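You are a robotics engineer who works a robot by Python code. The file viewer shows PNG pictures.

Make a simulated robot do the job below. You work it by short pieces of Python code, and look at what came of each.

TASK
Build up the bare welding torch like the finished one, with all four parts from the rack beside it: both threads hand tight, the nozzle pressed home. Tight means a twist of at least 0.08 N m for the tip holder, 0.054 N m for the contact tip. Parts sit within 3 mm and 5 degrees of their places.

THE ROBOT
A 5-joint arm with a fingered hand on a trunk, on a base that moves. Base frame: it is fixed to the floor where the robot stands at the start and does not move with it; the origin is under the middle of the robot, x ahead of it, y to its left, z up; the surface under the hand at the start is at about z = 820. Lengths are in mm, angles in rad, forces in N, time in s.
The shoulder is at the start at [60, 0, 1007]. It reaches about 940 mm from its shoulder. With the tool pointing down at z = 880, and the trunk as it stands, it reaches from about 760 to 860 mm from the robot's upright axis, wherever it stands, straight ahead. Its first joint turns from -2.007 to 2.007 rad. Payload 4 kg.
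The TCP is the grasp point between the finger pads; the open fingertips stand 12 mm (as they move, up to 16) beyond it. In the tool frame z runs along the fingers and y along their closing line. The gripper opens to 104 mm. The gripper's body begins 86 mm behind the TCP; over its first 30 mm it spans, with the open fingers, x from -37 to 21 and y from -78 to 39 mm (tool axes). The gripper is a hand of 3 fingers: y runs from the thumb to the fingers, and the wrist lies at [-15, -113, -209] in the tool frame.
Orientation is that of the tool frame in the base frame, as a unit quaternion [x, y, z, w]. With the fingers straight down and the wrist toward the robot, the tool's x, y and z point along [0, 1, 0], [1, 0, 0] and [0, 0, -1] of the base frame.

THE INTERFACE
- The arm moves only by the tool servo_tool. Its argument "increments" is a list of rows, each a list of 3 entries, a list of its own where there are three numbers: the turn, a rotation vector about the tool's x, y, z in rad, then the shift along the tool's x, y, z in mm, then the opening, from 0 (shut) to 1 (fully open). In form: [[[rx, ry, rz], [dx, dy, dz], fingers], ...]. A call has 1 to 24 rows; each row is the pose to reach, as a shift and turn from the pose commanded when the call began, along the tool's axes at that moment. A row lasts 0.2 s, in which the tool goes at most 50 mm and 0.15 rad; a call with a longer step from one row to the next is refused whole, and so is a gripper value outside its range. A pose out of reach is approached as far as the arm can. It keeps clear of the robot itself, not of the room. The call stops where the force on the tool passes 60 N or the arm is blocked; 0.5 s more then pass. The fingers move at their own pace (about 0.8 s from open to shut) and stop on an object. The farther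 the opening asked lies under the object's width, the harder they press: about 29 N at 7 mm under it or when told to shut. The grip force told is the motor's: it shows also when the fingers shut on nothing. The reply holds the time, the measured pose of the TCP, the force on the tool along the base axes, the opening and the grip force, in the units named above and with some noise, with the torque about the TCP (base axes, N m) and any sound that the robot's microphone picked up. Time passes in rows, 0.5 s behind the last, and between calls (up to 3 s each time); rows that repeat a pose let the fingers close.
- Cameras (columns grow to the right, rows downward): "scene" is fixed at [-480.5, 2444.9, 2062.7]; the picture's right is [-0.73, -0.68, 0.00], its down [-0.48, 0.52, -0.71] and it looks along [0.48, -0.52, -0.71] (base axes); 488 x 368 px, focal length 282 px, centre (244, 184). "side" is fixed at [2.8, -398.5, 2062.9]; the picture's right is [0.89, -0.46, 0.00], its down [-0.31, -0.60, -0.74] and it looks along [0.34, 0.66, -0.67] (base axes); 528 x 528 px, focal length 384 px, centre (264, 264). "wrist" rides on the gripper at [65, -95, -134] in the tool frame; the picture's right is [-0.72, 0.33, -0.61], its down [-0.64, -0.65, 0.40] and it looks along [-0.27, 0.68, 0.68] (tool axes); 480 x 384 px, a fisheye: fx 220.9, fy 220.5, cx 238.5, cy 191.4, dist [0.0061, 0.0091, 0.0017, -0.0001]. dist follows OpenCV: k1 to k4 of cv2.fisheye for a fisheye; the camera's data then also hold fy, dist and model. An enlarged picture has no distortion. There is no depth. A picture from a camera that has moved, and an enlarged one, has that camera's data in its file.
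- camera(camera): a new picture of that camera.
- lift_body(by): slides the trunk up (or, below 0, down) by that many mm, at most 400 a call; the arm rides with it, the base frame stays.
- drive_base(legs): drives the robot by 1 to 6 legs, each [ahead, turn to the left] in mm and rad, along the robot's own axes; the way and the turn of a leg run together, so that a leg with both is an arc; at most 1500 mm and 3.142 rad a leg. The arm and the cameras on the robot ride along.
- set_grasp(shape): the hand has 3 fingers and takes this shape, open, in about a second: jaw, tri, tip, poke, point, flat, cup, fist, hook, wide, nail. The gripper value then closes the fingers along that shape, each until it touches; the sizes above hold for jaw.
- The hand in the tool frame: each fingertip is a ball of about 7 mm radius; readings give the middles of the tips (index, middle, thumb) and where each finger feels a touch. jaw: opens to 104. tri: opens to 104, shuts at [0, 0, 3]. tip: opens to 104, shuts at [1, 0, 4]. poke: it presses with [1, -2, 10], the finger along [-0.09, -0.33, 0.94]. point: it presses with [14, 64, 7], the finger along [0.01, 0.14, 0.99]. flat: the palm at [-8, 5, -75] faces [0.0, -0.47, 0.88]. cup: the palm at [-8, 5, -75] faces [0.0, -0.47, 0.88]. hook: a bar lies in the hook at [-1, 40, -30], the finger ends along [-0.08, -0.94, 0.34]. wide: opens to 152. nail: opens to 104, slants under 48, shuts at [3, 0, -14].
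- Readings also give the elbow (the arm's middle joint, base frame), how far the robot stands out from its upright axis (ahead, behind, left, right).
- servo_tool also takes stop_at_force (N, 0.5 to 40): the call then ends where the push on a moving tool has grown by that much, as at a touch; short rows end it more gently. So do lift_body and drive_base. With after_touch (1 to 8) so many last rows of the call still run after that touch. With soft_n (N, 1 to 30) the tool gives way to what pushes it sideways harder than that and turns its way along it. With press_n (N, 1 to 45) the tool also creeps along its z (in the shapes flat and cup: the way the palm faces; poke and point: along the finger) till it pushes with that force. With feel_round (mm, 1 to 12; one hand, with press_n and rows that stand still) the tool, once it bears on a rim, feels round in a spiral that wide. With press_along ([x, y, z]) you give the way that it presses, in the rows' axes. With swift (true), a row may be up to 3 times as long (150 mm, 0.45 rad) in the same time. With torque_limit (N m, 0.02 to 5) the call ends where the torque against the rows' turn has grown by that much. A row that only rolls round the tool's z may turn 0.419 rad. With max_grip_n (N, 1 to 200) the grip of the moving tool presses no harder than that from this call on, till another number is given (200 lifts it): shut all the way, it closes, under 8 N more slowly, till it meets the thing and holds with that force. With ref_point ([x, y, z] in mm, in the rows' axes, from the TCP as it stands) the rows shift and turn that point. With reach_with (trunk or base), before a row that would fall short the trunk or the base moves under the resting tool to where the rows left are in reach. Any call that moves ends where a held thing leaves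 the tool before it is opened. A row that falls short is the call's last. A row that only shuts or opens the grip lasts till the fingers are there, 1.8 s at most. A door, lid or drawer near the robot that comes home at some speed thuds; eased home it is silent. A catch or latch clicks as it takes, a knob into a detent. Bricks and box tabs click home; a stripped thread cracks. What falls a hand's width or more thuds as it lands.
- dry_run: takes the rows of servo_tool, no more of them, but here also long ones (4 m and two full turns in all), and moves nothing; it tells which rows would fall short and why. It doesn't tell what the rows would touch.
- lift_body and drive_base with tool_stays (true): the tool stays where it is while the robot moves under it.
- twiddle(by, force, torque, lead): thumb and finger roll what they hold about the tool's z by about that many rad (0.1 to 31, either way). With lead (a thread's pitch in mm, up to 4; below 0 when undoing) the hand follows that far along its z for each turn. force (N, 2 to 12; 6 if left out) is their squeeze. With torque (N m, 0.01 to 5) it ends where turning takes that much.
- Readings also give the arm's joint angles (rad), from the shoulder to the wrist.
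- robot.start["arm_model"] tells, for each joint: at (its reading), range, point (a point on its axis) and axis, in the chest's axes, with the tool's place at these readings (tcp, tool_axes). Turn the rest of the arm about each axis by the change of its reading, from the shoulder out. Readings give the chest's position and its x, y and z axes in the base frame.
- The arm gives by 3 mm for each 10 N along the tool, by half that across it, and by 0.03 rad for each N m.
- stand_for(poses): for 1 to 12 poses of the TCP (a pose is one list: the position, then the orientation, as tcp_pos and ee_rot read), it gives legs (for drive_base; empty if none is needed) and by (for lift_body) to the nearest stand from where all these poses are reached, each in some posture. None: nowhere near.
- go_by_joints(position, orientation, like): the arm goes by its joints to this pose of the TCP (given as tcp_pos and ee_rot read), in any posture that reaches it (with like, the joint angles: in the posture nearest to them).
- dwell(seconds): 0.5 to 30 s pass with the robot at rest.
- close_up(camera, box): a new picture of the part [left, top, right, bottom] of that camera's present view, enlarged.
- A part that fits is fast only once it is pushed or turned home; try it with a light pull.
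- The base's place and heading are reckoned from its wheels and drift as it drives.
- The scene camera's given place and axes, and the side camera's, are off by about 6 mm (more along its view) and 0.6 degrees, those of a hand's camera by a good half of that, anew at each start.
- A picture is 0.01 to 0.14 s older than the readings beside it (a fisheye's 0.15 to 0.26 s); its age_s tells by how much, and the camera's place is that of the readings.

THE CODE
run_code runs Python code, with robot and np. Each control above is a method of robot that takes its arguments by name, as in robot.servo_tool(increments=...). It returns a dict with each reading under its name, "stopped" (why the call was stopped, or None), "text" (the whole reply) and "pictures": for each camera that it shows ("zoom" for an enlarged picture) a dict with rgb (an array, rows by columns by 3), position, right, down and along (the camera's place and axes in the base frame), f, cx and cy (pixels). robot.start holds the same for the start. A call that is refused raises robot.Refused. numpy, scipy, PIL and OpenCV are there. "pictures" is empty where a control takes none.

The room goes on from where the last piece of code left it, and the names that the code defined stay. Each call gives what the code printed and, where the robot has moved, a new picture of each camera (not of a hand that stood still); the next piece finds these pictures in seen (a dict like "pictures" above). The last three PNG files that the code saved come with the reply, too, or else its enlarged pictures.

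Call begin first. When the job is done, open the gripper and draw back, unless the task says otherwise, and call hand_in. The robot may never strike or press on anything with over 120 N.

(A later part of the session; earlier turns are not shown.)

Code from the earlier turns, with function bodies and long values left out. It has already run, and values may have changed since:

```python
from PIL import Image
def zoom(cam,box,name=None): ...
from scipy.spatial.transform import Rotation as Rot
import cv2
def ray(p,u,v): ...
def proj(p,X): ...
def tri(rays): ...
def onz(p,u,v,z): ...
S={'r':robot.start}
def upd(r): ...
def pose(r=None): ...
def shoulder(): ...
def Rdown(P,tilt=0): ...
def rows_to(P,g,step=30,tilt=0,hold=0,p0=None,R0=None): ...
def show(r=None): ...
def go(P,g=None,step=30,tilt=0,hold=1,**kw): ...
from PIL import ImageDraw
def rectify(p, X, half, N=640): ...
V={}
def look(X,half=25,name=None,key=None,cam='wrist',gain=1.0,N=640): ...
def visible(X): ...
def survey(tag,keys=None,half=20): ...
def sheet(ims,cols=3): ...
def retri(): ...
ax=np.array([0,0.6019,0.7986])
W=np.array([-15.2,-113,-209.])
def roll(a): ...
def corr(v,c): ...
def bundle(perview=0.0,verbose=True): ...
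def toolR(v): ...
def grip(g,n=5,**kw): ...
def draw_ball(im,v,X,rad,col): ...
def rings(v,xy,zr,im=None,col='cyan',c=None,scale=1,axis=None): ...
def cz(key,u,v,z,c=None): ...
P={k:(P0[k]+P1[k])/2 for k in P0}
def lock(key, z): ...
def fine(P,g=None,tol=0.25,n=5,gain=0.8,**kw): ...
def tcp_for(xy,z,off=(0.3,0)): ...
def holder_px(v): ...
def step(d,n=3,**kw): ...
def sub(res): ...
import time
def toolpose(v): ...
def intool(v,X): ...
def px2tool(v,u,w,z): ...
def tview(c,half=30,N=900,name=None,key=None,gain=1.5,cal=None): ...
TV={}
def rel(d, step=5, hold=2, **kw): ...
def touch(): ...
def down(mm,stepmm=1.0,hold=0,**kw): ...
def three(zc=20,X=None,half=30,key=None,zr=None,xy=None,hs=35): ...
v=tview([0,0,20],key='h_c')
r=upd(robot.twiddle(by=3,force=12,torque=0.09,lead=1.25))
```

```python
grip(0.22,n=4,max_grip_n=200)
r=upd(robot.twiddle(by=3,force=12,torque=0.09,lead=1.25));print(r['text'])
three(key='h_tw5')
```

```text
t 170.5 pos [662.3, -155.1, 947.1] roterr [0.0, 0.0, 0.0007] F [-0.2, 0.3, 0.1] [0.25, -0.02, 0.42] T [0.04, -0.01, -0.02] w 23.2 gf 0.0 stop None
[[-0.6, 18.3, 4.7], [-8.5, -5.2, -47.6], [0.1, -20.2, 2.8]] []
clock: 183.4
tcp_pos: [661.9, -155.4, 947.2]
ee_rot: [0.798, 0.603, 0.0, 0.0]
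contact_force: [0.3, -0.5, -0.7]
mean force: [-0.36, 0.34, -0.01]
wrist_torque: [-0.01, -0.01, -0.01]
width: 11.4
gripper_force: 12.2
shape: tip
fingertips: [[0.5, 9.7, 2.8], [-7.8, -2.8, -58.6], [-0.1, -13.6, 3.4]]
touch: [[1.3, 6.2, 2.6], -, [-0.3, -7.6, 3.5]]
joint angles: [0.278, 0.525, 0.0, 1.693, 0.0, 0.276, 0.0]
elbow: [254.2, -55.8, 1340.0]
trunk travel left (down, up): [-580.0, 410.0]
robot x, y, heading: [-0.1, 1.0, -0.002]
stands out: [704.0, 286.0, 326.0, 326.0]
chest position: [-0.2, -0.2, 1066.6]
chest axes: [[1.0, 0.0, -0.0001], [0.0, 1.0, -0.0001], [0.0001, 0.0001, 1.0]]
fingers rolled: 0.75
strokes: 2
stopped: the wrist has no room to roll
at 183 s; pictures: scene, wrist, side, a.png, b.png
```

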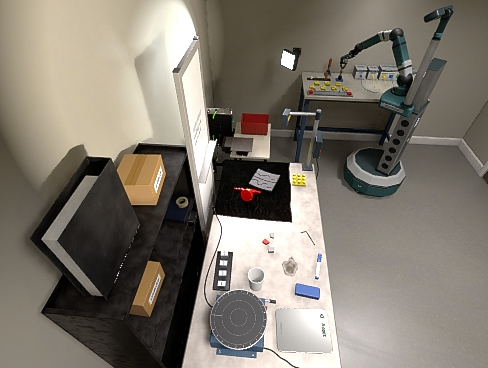

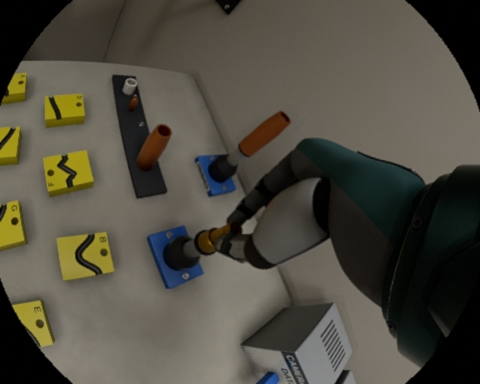

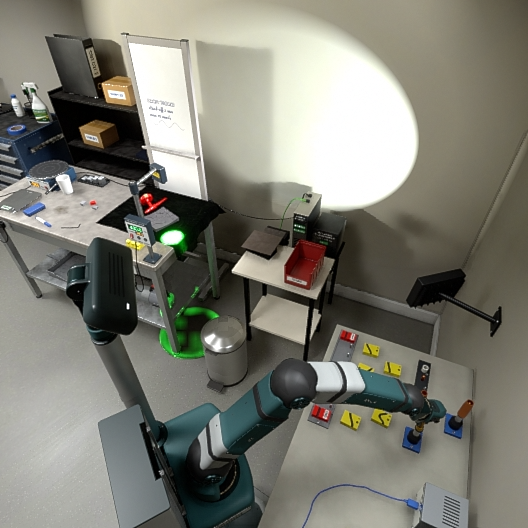

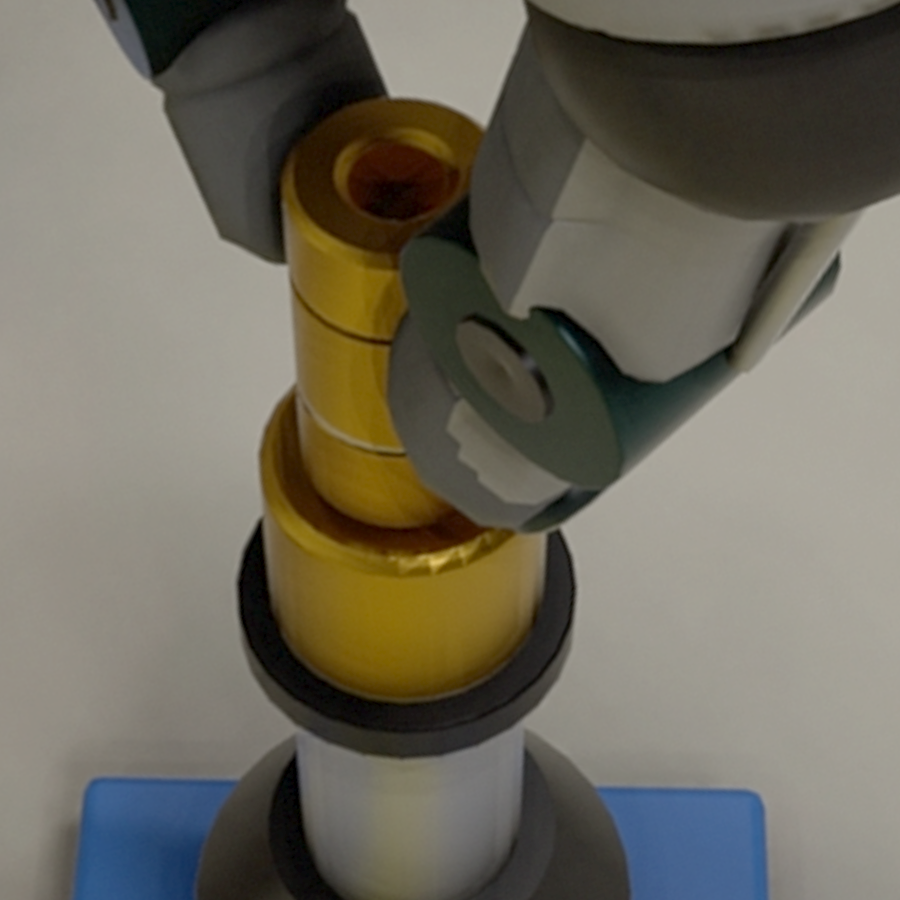

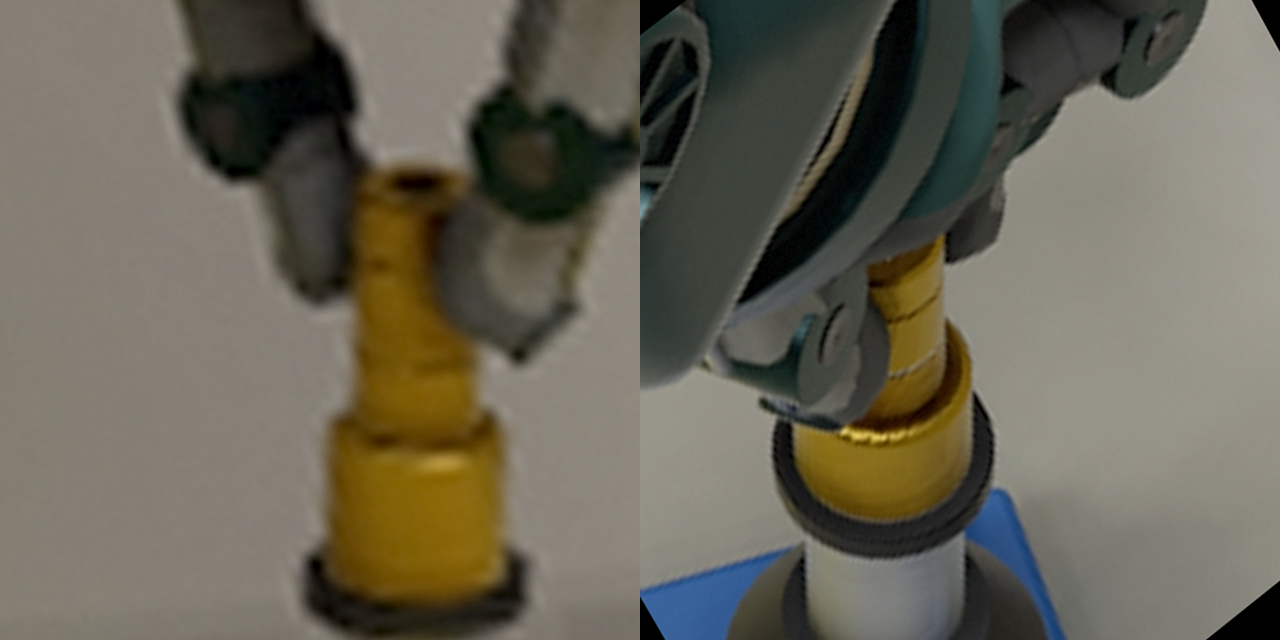

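```python
from scipy.optimize import fsolve
def Rpsi(psi):
    y=np.array([np.cos(psi),np.sin(psi),0]);z=np.array([0,0,-1.]);return Rot.from_matrix(np.c_[np.cross(y,z),y,z])
def twistpose(C,c,th):
    # tool pose with tool point c at world point C, wrist roll th, pinch line level
    sh=shoulder()
    def mk(x): return Rpsi(x[0])*Rot.from_rotvec([x[1],0,0])*Rot.from_rotvec(ax*th)
    def f(x):
        R=mk(x);w=C+R.apply(W-c)-sh
        return [-w[0]*np.sin(x[0])+w[1]*np.cos(x[0]),100*R.apply([0,1,0])[2]]
    d=C-sh;x=fsolve(f,[np.arctan2(d[1],d[0]),0]);R=mk(x)
    return C-R.apply(c),R
def twistrows(C,c,th0,th1,g,st=0.05):
    p0,R0=twistpose(C,c,th0);n=max(1,int(np.ceil(abs(th1-th0)/st-1e-9)));rows=[]
    for i in range(1,n+1):
        p,R=twistpose(C,c,th0+(th1-th0)*i/n)
        rows.append([list((R0.inv()*R).as_rotvec()),list(R0.inv().apply(p-p0)),g])
    return rows
cp=np.array([0.5,-0.7,3.]);p,R=pose();C=p+R.apply(cp);print(C)
for th in(-0.5,-0.25,0.25,0.5):
    rows=twistrows(C,cp,0,th,0.22);print(th,np.round(rows[-1][0],3),np.round(rows[-1][1],2),robot.dry_run(increments=rows)['text'])
def meas(n=10,axis_xy=None):
    Ts=[];Fs=[]
    for i in range(n):
        r=upd(robot.dwell(seconds=0.5));Ts.append(r['wrist_torque']);Fs.append(r['mean force'])
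    T=np.mean(Ts,0);Fm=np.mean(Fs,0);p,R=pose()
    lev=R.apply(cp)/1000;Ta=T-np.cross(lev,Fm)
    print('T axis %.3f (sd %.3f)'%(Ta[2],np.std(Ts,0)[2]/np.sqrt(n)),'Txy',np.round(Ta[:2],3).tolist(),'F',Fm,'roll',r['joint angles'][6],'gf',r['gripper_force'],'tips',r['fingertips'][0],r['fingertips'][2],'touch',r.get('touch'))
    return Ta[2],Fm
t=time.time();grip(0.25,n=4);meas(16);print(time.time()-t)
```

```text
[ 661.36 -154.73  944.2 ]
-0.5 [-0.07 -0.31 -0.42] [ 1.21 -0.25 -0.01] every row is in reach
fingertips at the last pose, as now bent (base frame): [[672.0, -153.0, 945.0], [657.0, -144.0, 1006.0], [649.0, -157.0, 945.0]]
-0.25 [-0.02 -0.15 -0.21] [ 0.61 -0.01 -0.04] every row is in reach
fingertips at the last pose, as now bent (base frame): [[672.0, -155.0, 945.0], [659.0, -154.0, 1007.0], [649.0, -155.0, 945.0]]
0.25 [-0.02  0.15  0.21] [-0.58 -0.22  0.11] every row is in reach
fingertips at the last pose, as now bent (base frame): [[671.0, -159.0, 945.0], [651.0, -170.0, 1004.0], [650.0, -149.0, 945.0]]
0.5 [-0.07  0.31  0.42] [-1.07 -0.64  0.31] every row is in reach
fingertips at the last pose, as now bent (base frame): [[670.0, -161.0, 945.0], [642.0, -174.0, 1000.0], [651.0, -147.0, 945.0]]
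t 185.4 pos [662.1, -155.4, 947.5] roterr [0.0, 0.0, 0.0002] F [0.1, 0.2, -1.2] [0.0, 0.04, -0.28] T [0.02, 0.01, -0.03] w 26.3 gf 0.1 stop None
[[0.6, 20.7, 4.4], [-9.2, -4.2, -48.0], [0.5, -21.1, 3.3]] []
T axis 0.001 (sd 0.006) Txy [0.003, 0.0] F [ 0.03 -0.08 -0.  ] roll 0.0 gf 0.1 tips [0.6, 20.7, 4.4] [0.5, -21.1, 3.3] touch None
10.497555494308472
at 194 s; pictures: scene, wrist, side
```

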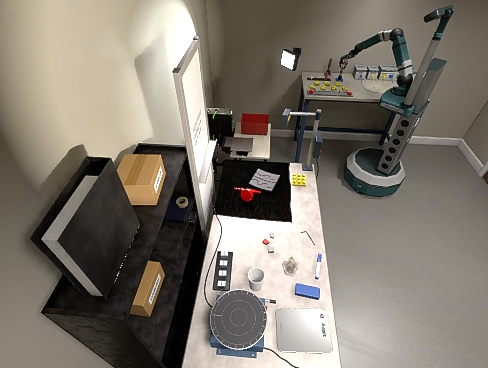

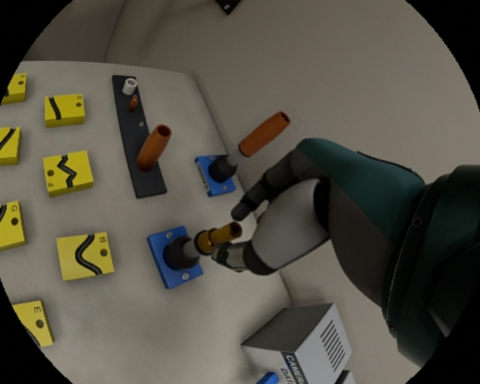

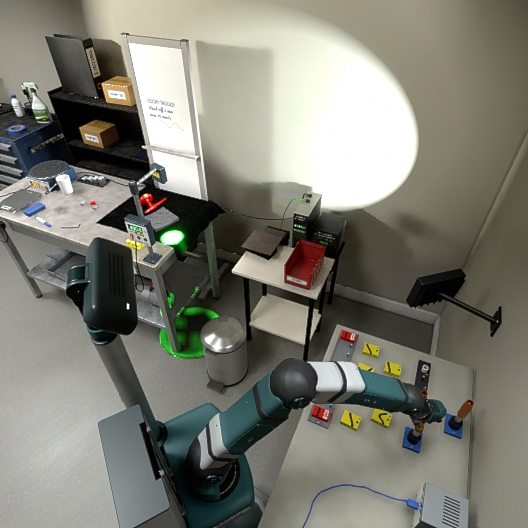

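```python
S['th']=0
def twist(th1,st=0.05,hold=1,**kw):
    rows=twistrows(C,cp,S['th'],th1,S['g'],st);r=upd(robot.servo_tool(increments=rows+[rows[-1]]*hold,**kw));S['th']=th1
    if r['stopped']: print('STOP',r['stopped'])
    ex=[l for l in r['text'].split('\n') if any(w in l for w in('sound','crack','click','thud','hear'))]
    if ex: print(ex)
    return r
twist(-0.3)
grip(0,n=6,max_grip_n=16);meas(8)
for th in(-0.22,-0.14,-0.06,0.02,0.1,0.18):
    twist(th,st=0.04);T,Fm=meas(8)
    if T>0.11 or np.linalg.norm(Fm)>12: break
three(key='h_tw6')
```

```text
t 197.7 pos [662.3, -152.0, 947.8] roterr [-0.0206, -0.1821, -0.2538] F [-0.2, 2.7, 0.3] [-0.36, 0.5, 0.14] T [0.02, 0.01, 0.06] w 7.3 gf 14.8 stop None
[[0.6, 10.5, 3.3], [-8.7, -2.3, -58.5], [-0.7, -12.8, 3.2]] [('touch', [[0.5, 5.3, 4.6], None, [-1.3, -7.5, 2.8]])]
T axis -0.038 (sd 0.011) Txy [-0.013, -0.001] F [-6.11 18.87 -0.06] roll -0.295 gf 15.9 tips [4.1, -3.8, 0.1] [-0.5, -8.3, 3.0] touch [[0.1, -1.6, 2.8], None, [-2.7, -4.8, 1.6]]
T axis -0.010 (sd 0.007) Txy [-0.031, 0.011] F [-8.01 20.78 -0.08] roll -0.218 gf 15.7 tips [4.4, -4.3, -1.3] [-0.5, -8.3, 3.0] touch [[0.5, -1.8, 2.2], None, [-1.9, -5.2, 2.6]]
at 207 s; pictures: scene, wrist, side, a.png, b.png
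```

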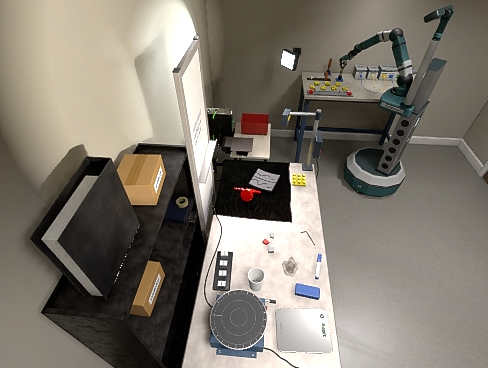

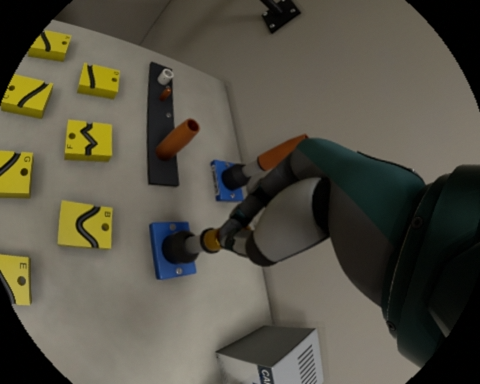

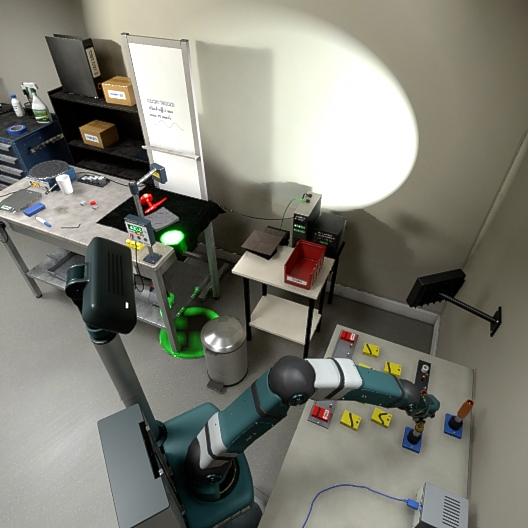

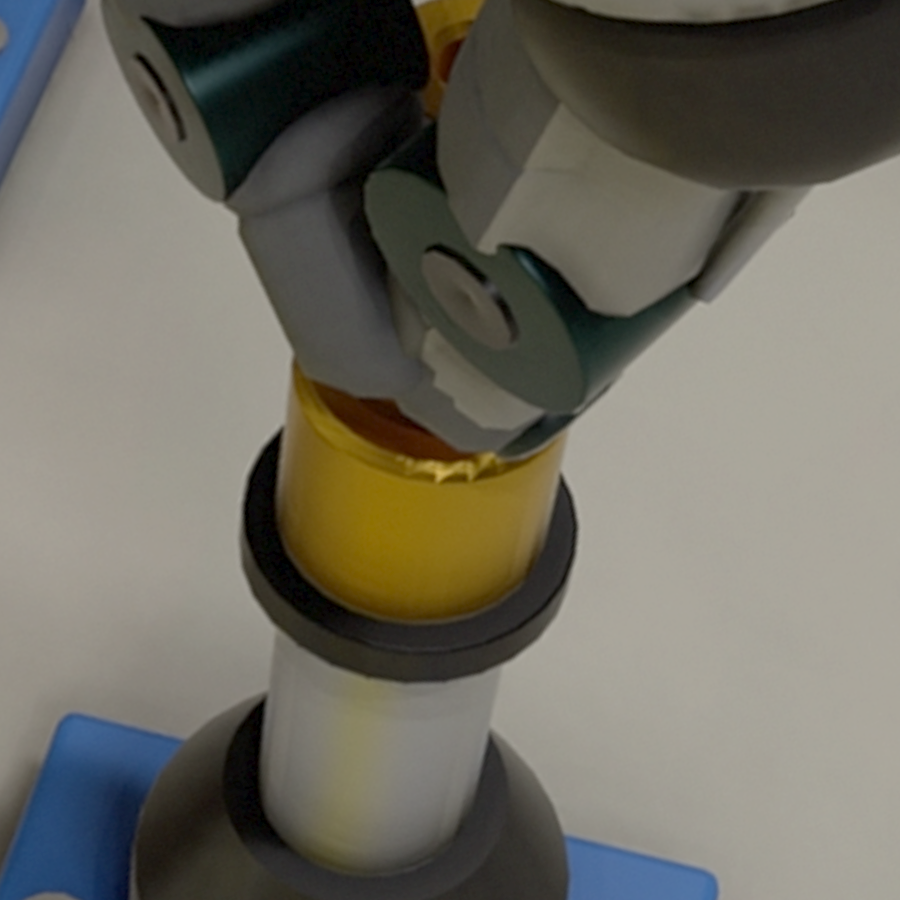

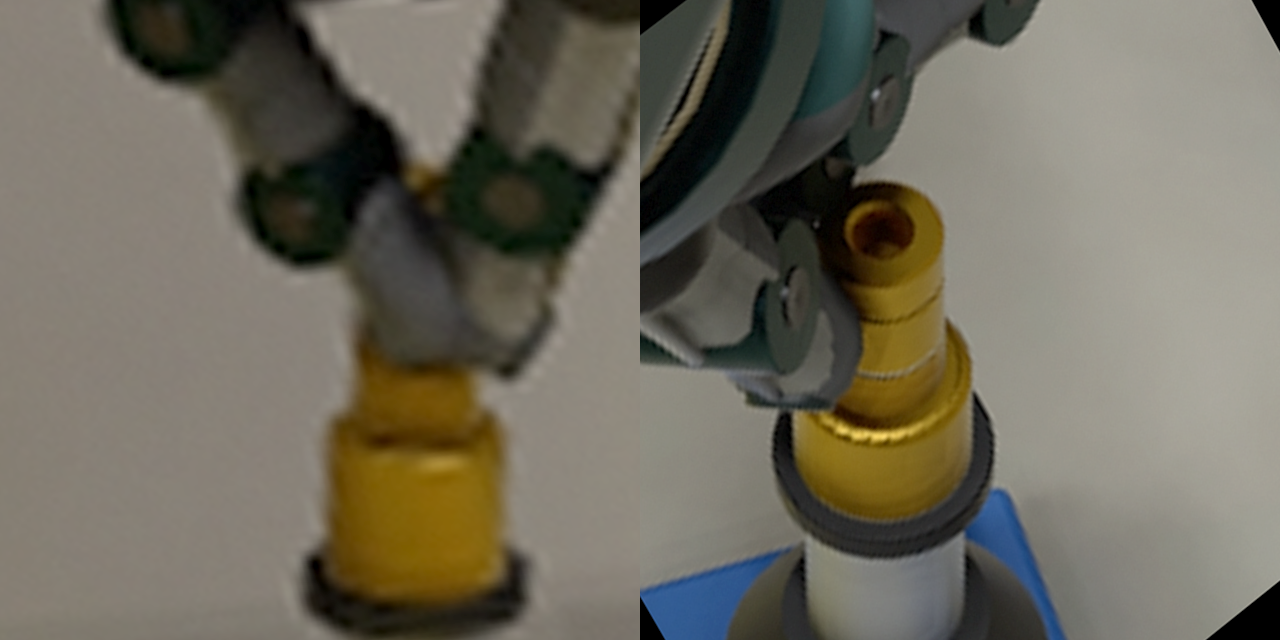

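```python
show()
grip(0.28,n=6);meas(4);show()
print('expected',twistpose(C,cp,S['th'])[0])
three(key='h_tw7')
```

```text
t 206.7 pos [658.8, -148.0, 944.1] roterr [-0.0039, -0.1339, -0.187] F [-8.3, 20.5, -1.3] [-8.01, 20.5, 0.0] T [0.02, 0.06, -0.04] w 3.8 gf 15.7 stop None
t 209.9 pos [657.6, -146.5, 945.8] roterr [-0.0033, -0.1311, -0.1899] F [0.0, -0.2, -0.4] [-0.61, 0.54, 0.13] T [-0.02, -0.03, 0.03] w 30.1 gf 0.0 stop None
[[1.2, 22.4, 3.9], [-9.5, -3.2, -47.1], [0.0, -23.0, 3.3]] []
T axis 0.012 (sd 0.008) Txy [0.005, 0.01] F [ 0.   -0.13 -0.11] roll -0.218 gf 0.0 tips [1.2, 22.4, 3.9] [0.0, -23.0, 3.3] touch None
t 212.0 pos [657.1, -148.5, 946.8] roterr [-0.0035, -0.1311, -0.1933] F [-0.3, -0.5, -0.6] [-0.11, -0.06, 0.25] T [0.01, 0.01, 0.0] w 30.1 gf 0.0 stop None
expected [ 662.05 -154.89  947.24]
at 212 s; pictures: scene, wrist, side, a.png, b.png
```

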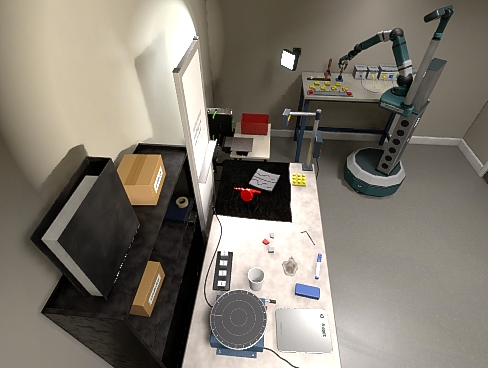

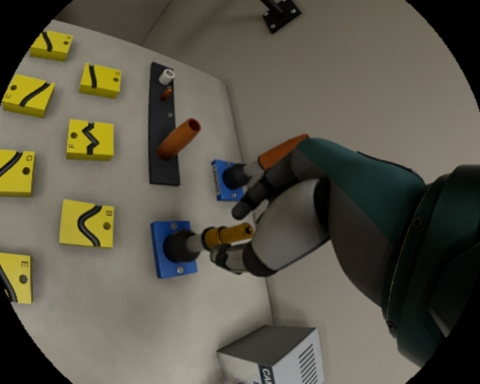

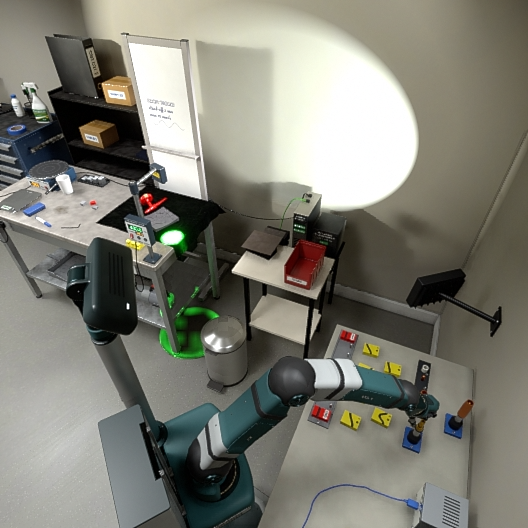

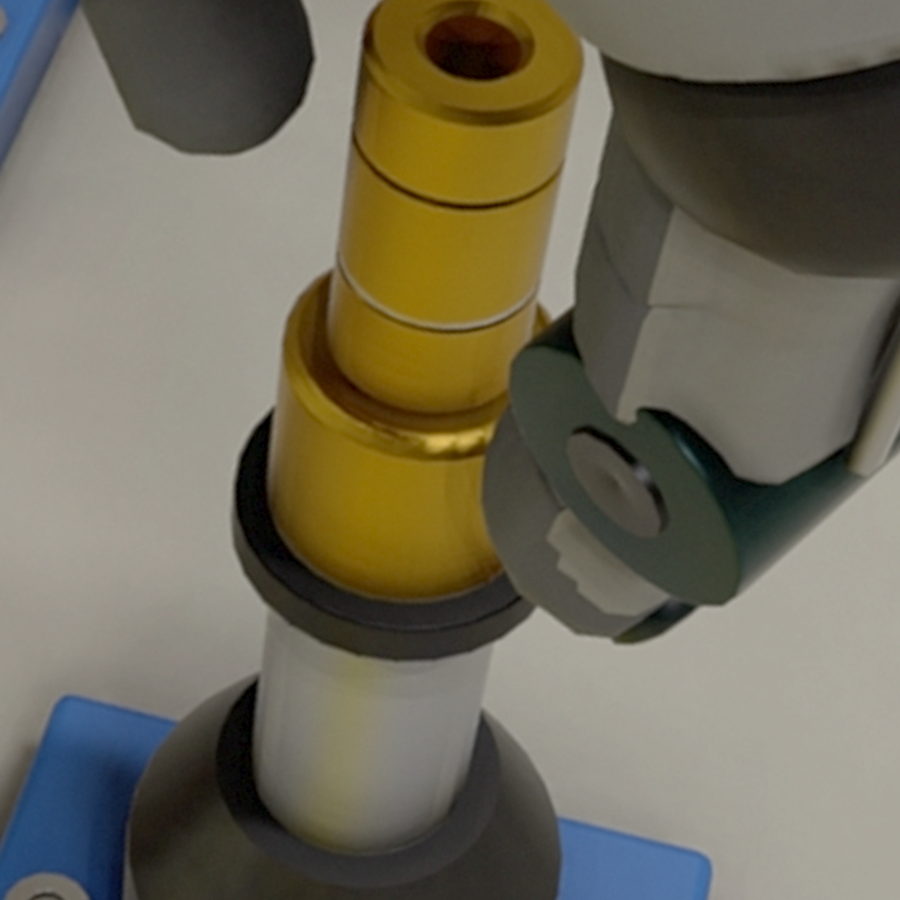

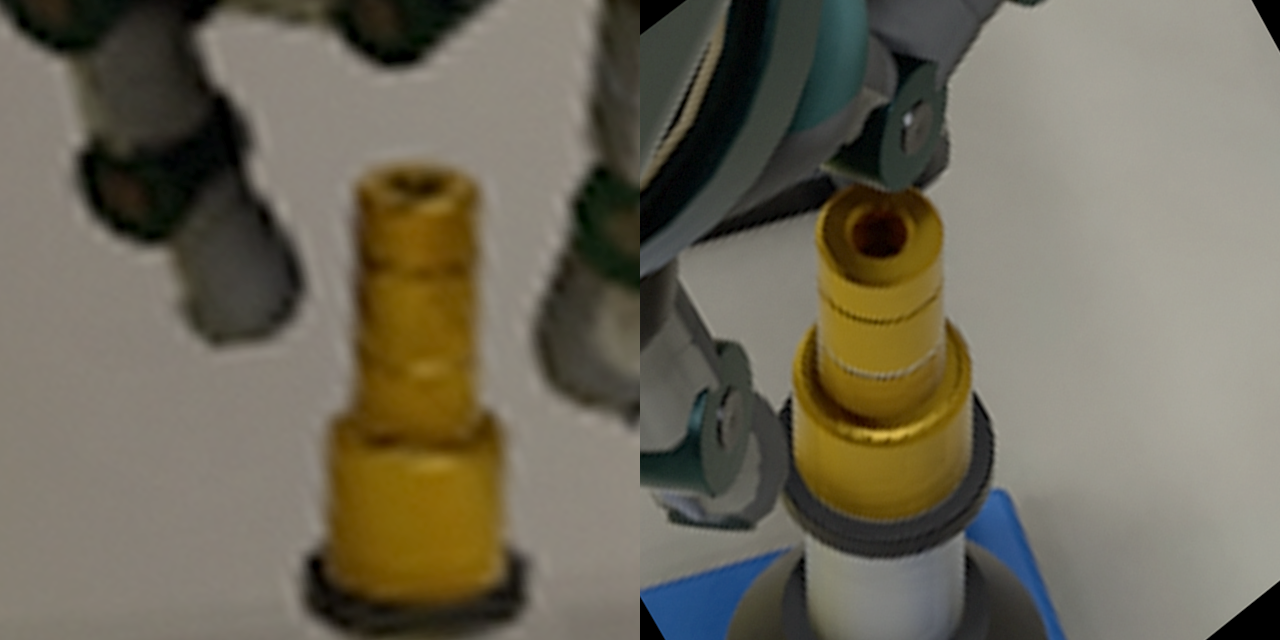

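```python
def goto_pose(p1,R1,stepmm=3,hold=2,**kw):
    p0,R0=pose();dr=(R0.inv()*R1).as_rotvec();dp=R0.inv().apply(p1-p0)
    n=int(max(1,np.ceil(np.linalg.norm(dp)/stepmm),np.ceil(np.linalg.norm(dr)/0.06)))
    rows=[[list(dr*i/n),list(dp*i/n),S['g']] for i in range(1,n+1)]
    r=upd(robot.servo_tool(increments=rows+[rows[-1]]*hold,**kw));show();return r
goto_pose(*twistpose(C,cp,0),stop_at_force=5);S['th']=0
v=tview([0,0,5],N=600,name='a.png')
print(proj(v,[0.5,-0.7,-5.5]))
Tp=v['rgb'][160:270,190:330].copy()
def trk():
    v=tview([0,0,5],N=600);return (sub(cv2.matchTemplate(v['rgb'],Tp,cv2.TM_CCOEFF_NORMED))-[190,160])/10
for i in range(8):
    r=upd(robot.dwell(seconds=0.5));print('dwell',r['tcp_pos'],r['joint angles'],trk())
for i in range(6):
    r=upd(step((0,0,0),n=2));print('servo',r['tcp_pos'],r['joint angles'],trk())
```

```text
t 213.6 pos [666.7, -162.0, 948.3] roterr [-0.004, 0.002, -0.0001] F [-0.1, -0.3, -0.4] [0.07, -0.38, -0.36] T [-0.01, 0.07, 0.04] w 30.1 gf 0.0 stop None
[257.18 215.24]
dwell [666.7, -162.1, 948.2] [0.284, 0.541, 0.0, 1.669, 0.0, 0.281, 0.002] [0.04 0.03]
dwell [666.7, -162.1, 948.3] [0.284, 0.541, 0.0, 1.669, 0.0, 0.281, 0.002] [0.05 0.04]
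dwell [666.7, -162.1, 948.3] [0.284, 0.541, 0.0, 1.669, 0.0, 0.281, 0.002] [0.04 0.04]
dwell [666.7, -162.0, 948.3] [0.284, 0.541, 0.0, 1.669, 0.0, 0.281, 0.002] [0.05 0.03]
dwell [666.7, -162.0, 948.3] [0.284, 0.541, 0.0, 1.669, 0.0, 0.281, 0.002] [0.05 0.02]
dwell [666.7, -162.1, 948.3] [0.284, 0.541, 0.0, 1.669, 0.0, 0.281, 0.002] [0.04 0.03]
dwell [666.7, -162.1, 948.3] [0.284, 0.541, 0.0, 1.669, 0.0, 0.281, 0.002] [0.04 0.03]
dwell [666.7, -162.0, 948.3] [0.284, 0.541, 0.0, 1.669, 0.0, 0.281, 0.002] [0.05 0.02]
servo [666.7, -162.0, 948.3] [0.284, 0.541, 0.0, 1.669, 0.0, 0.281, 0.002] [0.05 0.01]
servo [666.7, -162.1, 948.3] [0.284, 0.541, 0.0, 1.669, 0.0, 0.281, 0.002] [0.04 0.03]
servo [666.7, -162.1, 948.3] [0.284, 0.541, 0.0, 1.669, 0.0, 0.281, 0.002] [0.04 0.03]
servo [666.7, -162.0, 948.3] [0.284, 0.541, 0.0, 1.669, 0.0, 0.281, 0.002] [0.05 0.01]
servo [666.7, -162.0, 948.3] [0.284, 0.541, 0.0, 1.669, 0.0, 0.281, 0.002] [0.05 0.02]
servo [666.7, -162.1, 948.3] [0.284, 0.541, 0.0, 1.669, 0.0, 0.281, 0.002] [0.04 0.03]
at 221 s; pictures: scene, wrist, side, a.png
```

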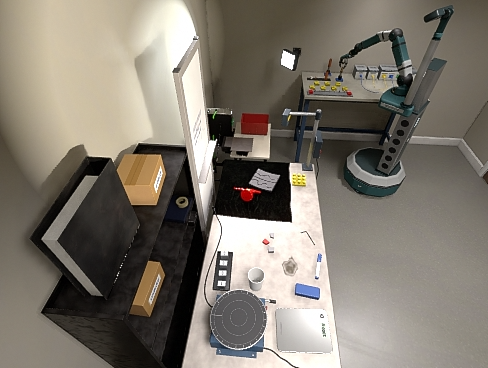

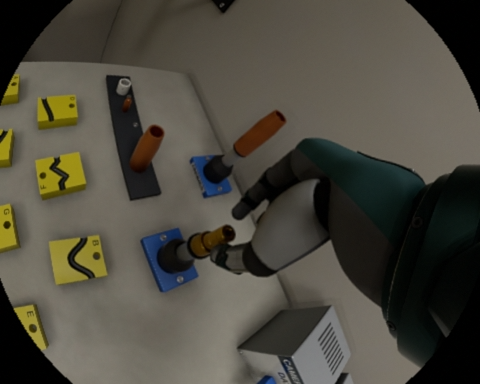

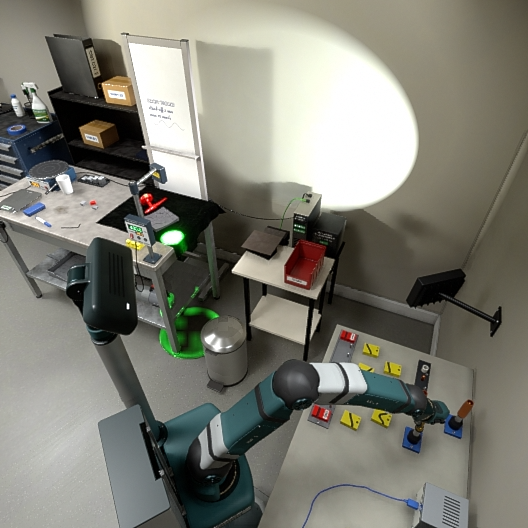

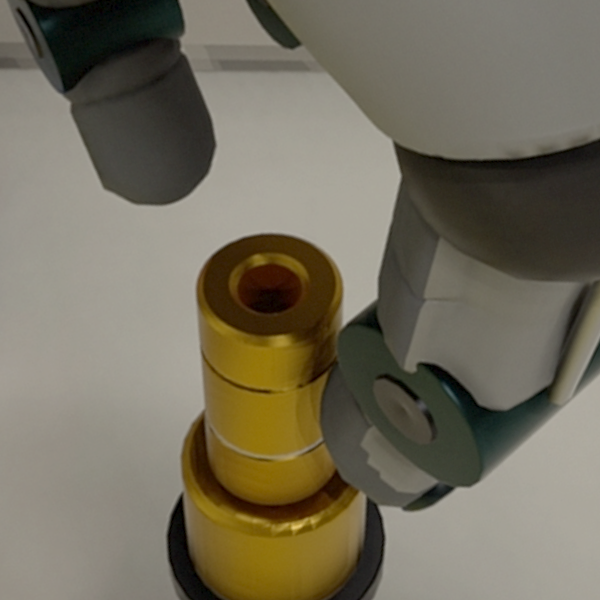

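```python
go((662,-155.4,990),step=10)
for sh in('tri','jaw'):
    r=upd(robot.set_grasp(shape=sh));print(sh,r['fingertips'])
    ims=[]
    for g in(0.3,0.2,0.13,0.08):
        grip(g,n=4,max_grip_n=8)
        if g in(0.2,0.08): ims.append(Image.fromarray(tview([0,0,0],N=600,half=32)['rgb']))
    sheet(ims).save(sh+'.png')
```

```text
t 222.2 pos [662.0, -154.7, 989.5] roterr [-0.0044, -0.0008, 0.0005] F [0.4, 0.1, -0.8] None T [0.0, 0.01, 0.0] w 30.1 gf 0.2 stop None
tri [[7.1, 57.9, 3.3], [-9.1, 52.0, 4.5], [-0.5, -59.6, 2.7]]
t 225.7 pos [661.7, -155.0, 989.2] roterr [-0.0044, -0.0008, -0.0] F [0.5, 0.3, -0.2] [0.09, 0.08, 0.22] T [-0.02, -0.01, -0.01] w 31.9 gf 0.1 stop None
[[8.6, 21.5, 4.5], [-7.9, 23.5, 4.2], [-0.3, -23.9, 3.3]] []
t 227.3 pos [661.7, -155.0, 989.2] roterr [-0.0044, -0.0008, -0.0] F [0.3, 0.2, 0.3] [0.17, -0.29, 0.11] T [0.02, 0.01, 0.0] w 22.3 gf 0.1 stop None
[[8.1, 17.3, 4.1], [-8.7, 17.2, 4.1], [0.5, -18.8, 3.6]] []
t 229.0 pos [661.7, -155.0, 989.2] roterr [-0.0044, -0.0008, -0.0] F [-1.0, 0.0, 0.3] [-0.11, 0.01, 0.1] T [0.03, 0.04, -0.01] w 13.9 gf 0.1 stop None
[[8.8, 13.7, 3.2], [-8.9, 14.1, 4.1], [0.0, -15.2, 2.5]] []
t 230.1 pos [661.7, -155.0, 989.1] roterr [-0.0044, -0.0008, -0.0] F [-0.4, 0.6, 0.3] [-0.11, -0.02, -0.04] T [0.0, 0.01, -0.03] w 9.9 gf 0.1 stop None
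[[9.0, 10.8, 4.1], [-8.5, 11.3, 3.5], [-0.8, -12.5, 2.7]] []
jaw [[5.7, 54.9, 3.8], [-11.1, 56.4, 5.0], [1.4, -56.5, 2.2]]
t 233.3 pos [661.7, -155.0, 989.2] roterr [-0.0044, -0.0008, -0.0] F [0.3, -0.9, 0.0] [0.01, 0.09, 0.02] T [0.02, 0.04, 0.0] w 30.4 gf 0.0 stop None
[[5.8, 22.6, 3.9], [-10.6, 22.2, 4.4], [0.1, -22.7, 2.4]] []
t 234.9 pos [661.7, -155.0, 989.1] roterr [-0.0044, -0.0008, -0.0] F [0.0, 0.3, -0.6] [0.03, 0.0, -0.14] T [0.02, 0.02, -0.01] w 20.0 gf 0.2 stop None
[[6.5, 12.6, 3.1], [-10.5, 17.1, 3.4], [-0.2, -11.5, 0.8]] []
t 236.4 pos [661.7, -155.0, 989.2] roterr [-0.0044, -0.0008, -0.0] F [0.4, -0.4, 0.2] [0.09, 0.01, -0.1] T [-0.01, 0.0, -0.02] w 11.8 gf 0.0 stop None
[[5.9, 12.7, 3.6], [-10.7, 13.6, 3.8], [0.4, -14.2, 3.0]] []
t 237.8 pos [661.7, -155.0, 989.2] roterr [-0.0044, -0.0008, -0.0] F [-0.1, 0.1, 0.3] [-0.22, -0.09, 0.0] T [0.01, 0.04, 0.03] w 8.4 gf 0.1 stop None
[[5.9, 10.1, 4.4], [-10.8, 12.3, 3.2], [-0.8, -11.1, 3.5]] []
at 238 s; pictures: scene, wrist, side, tri.png, jaw.png
```

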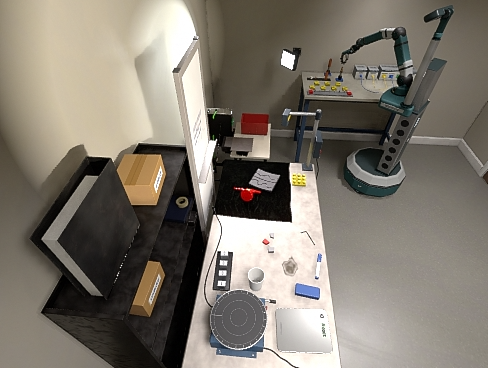

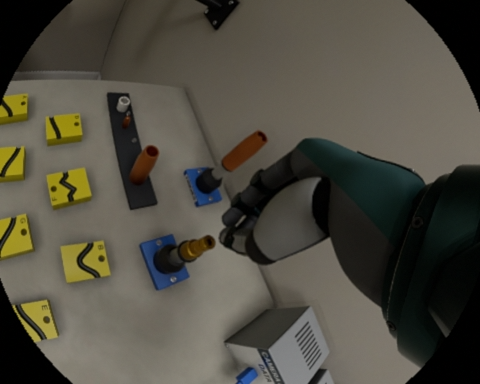

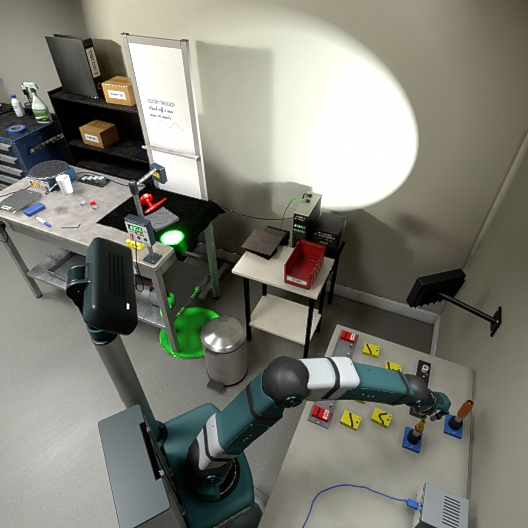

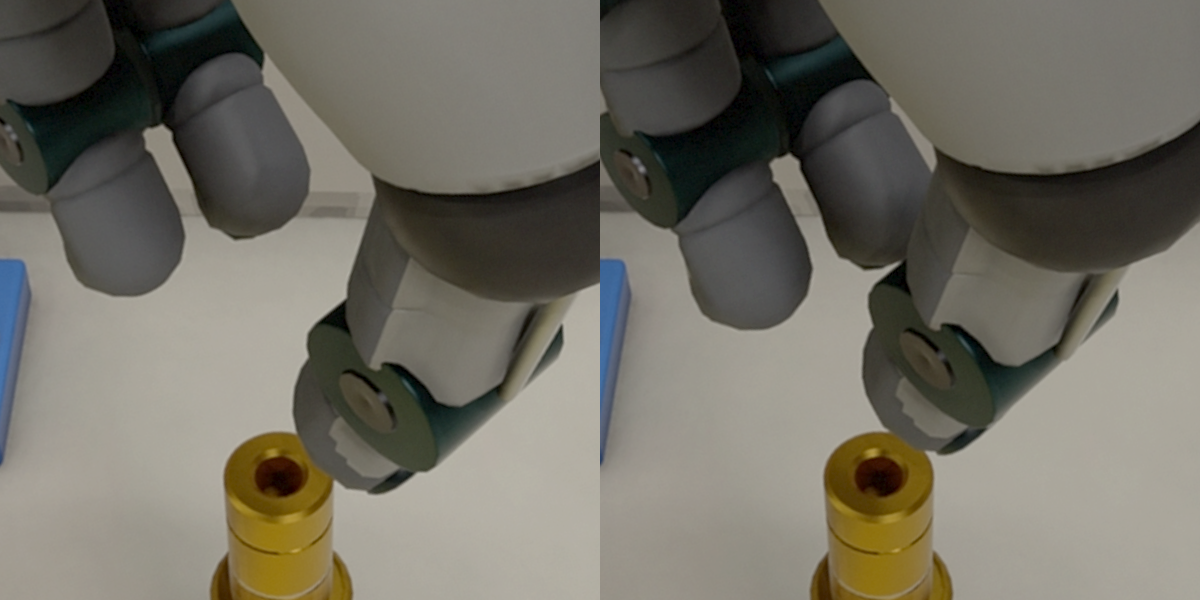

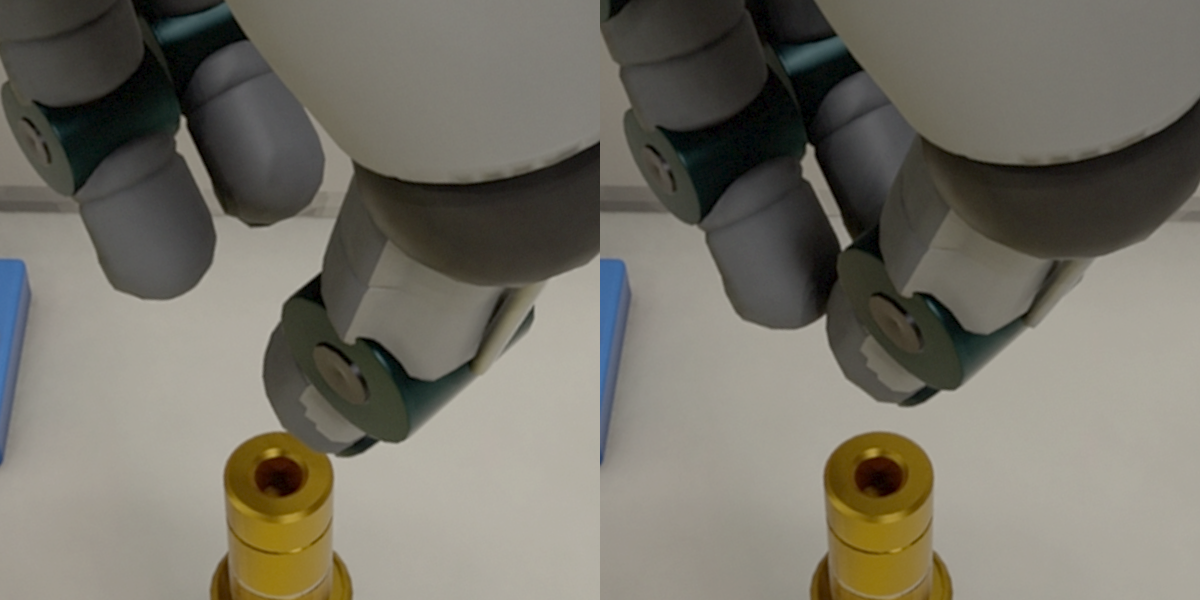

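```python
r=upd(robot.set_grasp(shape='tri'));grip(0.3,n=5)
cp=np.array([0,0.8,3.5]);C=np.array([P['stud'][0]+0.4,P['stud'][1]+0.4,943.0])
p1,R1=twistpose(C,cp,0)
go(p1+[0,0,20],step=10);go(p1,step=5,hold=2,stop_at_force=3);S['th']=0
v=tview([0,0,5],N=900,key='tri0')
rings(v,cp[:2],[(-6.2,3.7),(-5.5,7),(21.8,7)]).save('a.png')
```

```text
t 241.3 pos [661.7, -155.0, 989.2] roterr [-0.0044, -0.0008, -0.0] F [0.0, 0.2, 0.3] [0.02, -0.04, 0.12] T [-0.02, 0.03, -0.01] w 30.8 gf 0.1 stop None
[[9.2, 23.7, 3.7], [-8.9, 23.4, 4.3], [0.2, -23.9, 2.8]] []
t 242.6 pos [661.3, -155.7, 967.3] roterr [0.0, 0.0, -0.0012] F [-0.2, 0.3, -0.5] None T [0.04, -0.02, 0.01] w 30.8 gf 0.0 stop None
t 244.1 pos [660.2, -153.3, 946.1] roterr [0.0004, 0.0028, 0.0005] F [-0.1, 0.4, -0.2] [-0.08, 0.14, -0.31] T [0.02, 0.01, -0.01] w 30.8 gf 0.0 stop None
at 244 s; pictures: scene, wrist, side, a.png
```

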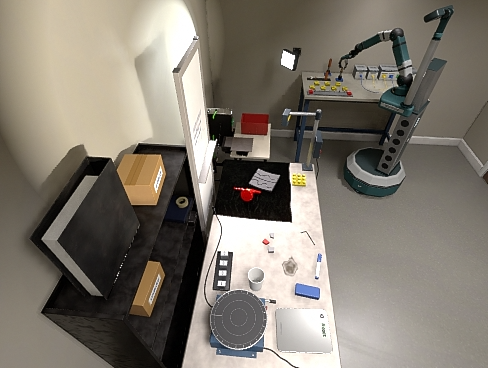

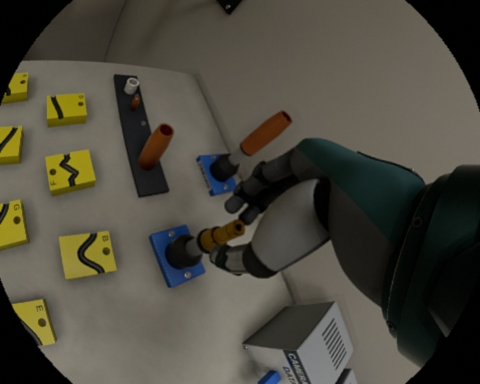

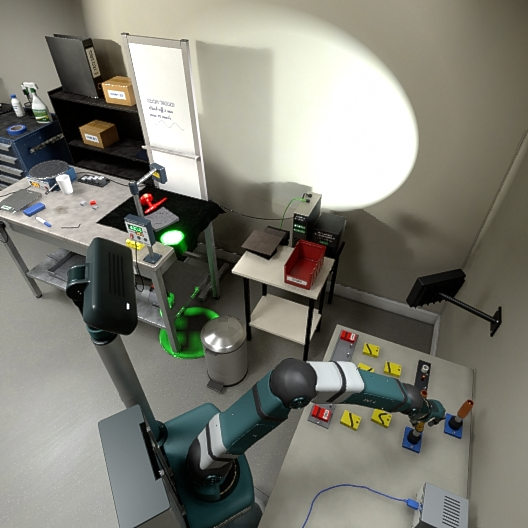

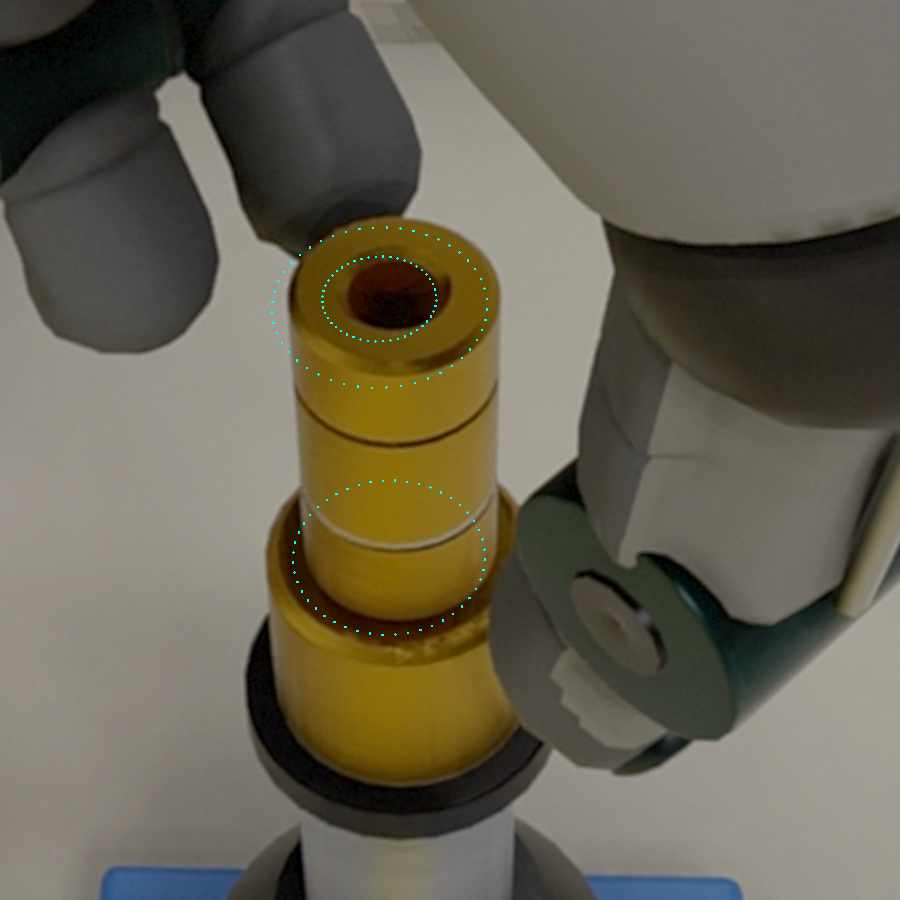

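```python
def axrings(v,c,zr,col='cyan',im=None):
    # rings about the world vertical through tool point c; zr = (height above c, radius)
    R=pose(v['r'])[1].inv();im=im or Image.fromarray(v['rgb']);d=ImageDraw.Draw(im)
    for h,rad in zr:
        for a in np.linspace(0,2*np.pi,48,endpoint=False):
            u=proj(v,np.array(c)+R.apply([rad*np.cos(a),rad*np.sin(a),h]));d.ellipse([u[0]-.7,u[1]-.7,u[0]+.7,u[1]+.7],fill=col)
    return im
upd(step((-1.3,0,0)));show()
twist(-0.2,hold=2);show()
v=tview([0,0,5],N=900,key='tri1');axrings(v,cp,[(9.7,3.7),(9,7),(-18.3,7)]).save('a.png')
grip(0,n=6,max_grip_n=8);meas(4);show()
v=tview([0,0,5],N=900,key='tri2');axrings(v,cp,[(9.7,3.7),(9,7),(-18.3,7)]).save('b.png')
```

```text
t 244.8 pos [659.4, -155.9, 946.6] roterr [0.0, 0.0, -0.0024] F [0.1, -1.1, -0.3] [-0.28, 0.56, -0.5] T [0.02, 0.04, 0.01] w 30.8 gf 0.0 stop None
t 246.1 pos [659.0, -155.4, 946.2] roterr [-0.0042, -0.121, -0.172] F [0.0, 0.4, -0.3] [-0.03, 0.22, -0.41] T [-0.01, -0.02, 0.01] w 30.8 gf 0.1 stop None
t 248.8 pos [659.2, -154.1, 945.5] roterr [-0.0053, -0.1194, -0.1699] F [1.9, -1.3, 0.3] [1.22, -0.45, 0.03] T [0.02, -0.01, 0.01] w 5.5 gf 8.3 stop None
[[8.9, 10.6, 3.2], [-8.3, 9.4, 3.7], [-0.1, -11.8, 2.5]] [('touch', [[5.4, 6.3, 5.1], [-4.9, 5.3, 3.0], [0.2, -6.4, 3.4]])]
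T axis -0.010 (sd 0.009) Txy [-0.012, -0.041] F [ 1.74 -0.73  0.06] roll -0.197 gf 7.8 tips [9.5, 9.8, 4.6] [-0.1, -11.8, 2.5] touch [[5.8, 5.0, 4.2], [-4.9, 5.8, 2.9], [0.1, -6.1, 2.2]]
t 250.8 pos [659.3, -154.0, 945.5] roterr [-0.0081, -0.1191, -0.1683] F [1.5, -0.3, -0.2] [1.54, -0.98, 0.1] T [-0.03, -0.04, 0.02] w 5.7 gf 7.8 stop None
at 251 s; pictures: scene, wrist, side, a.png, b.png
```

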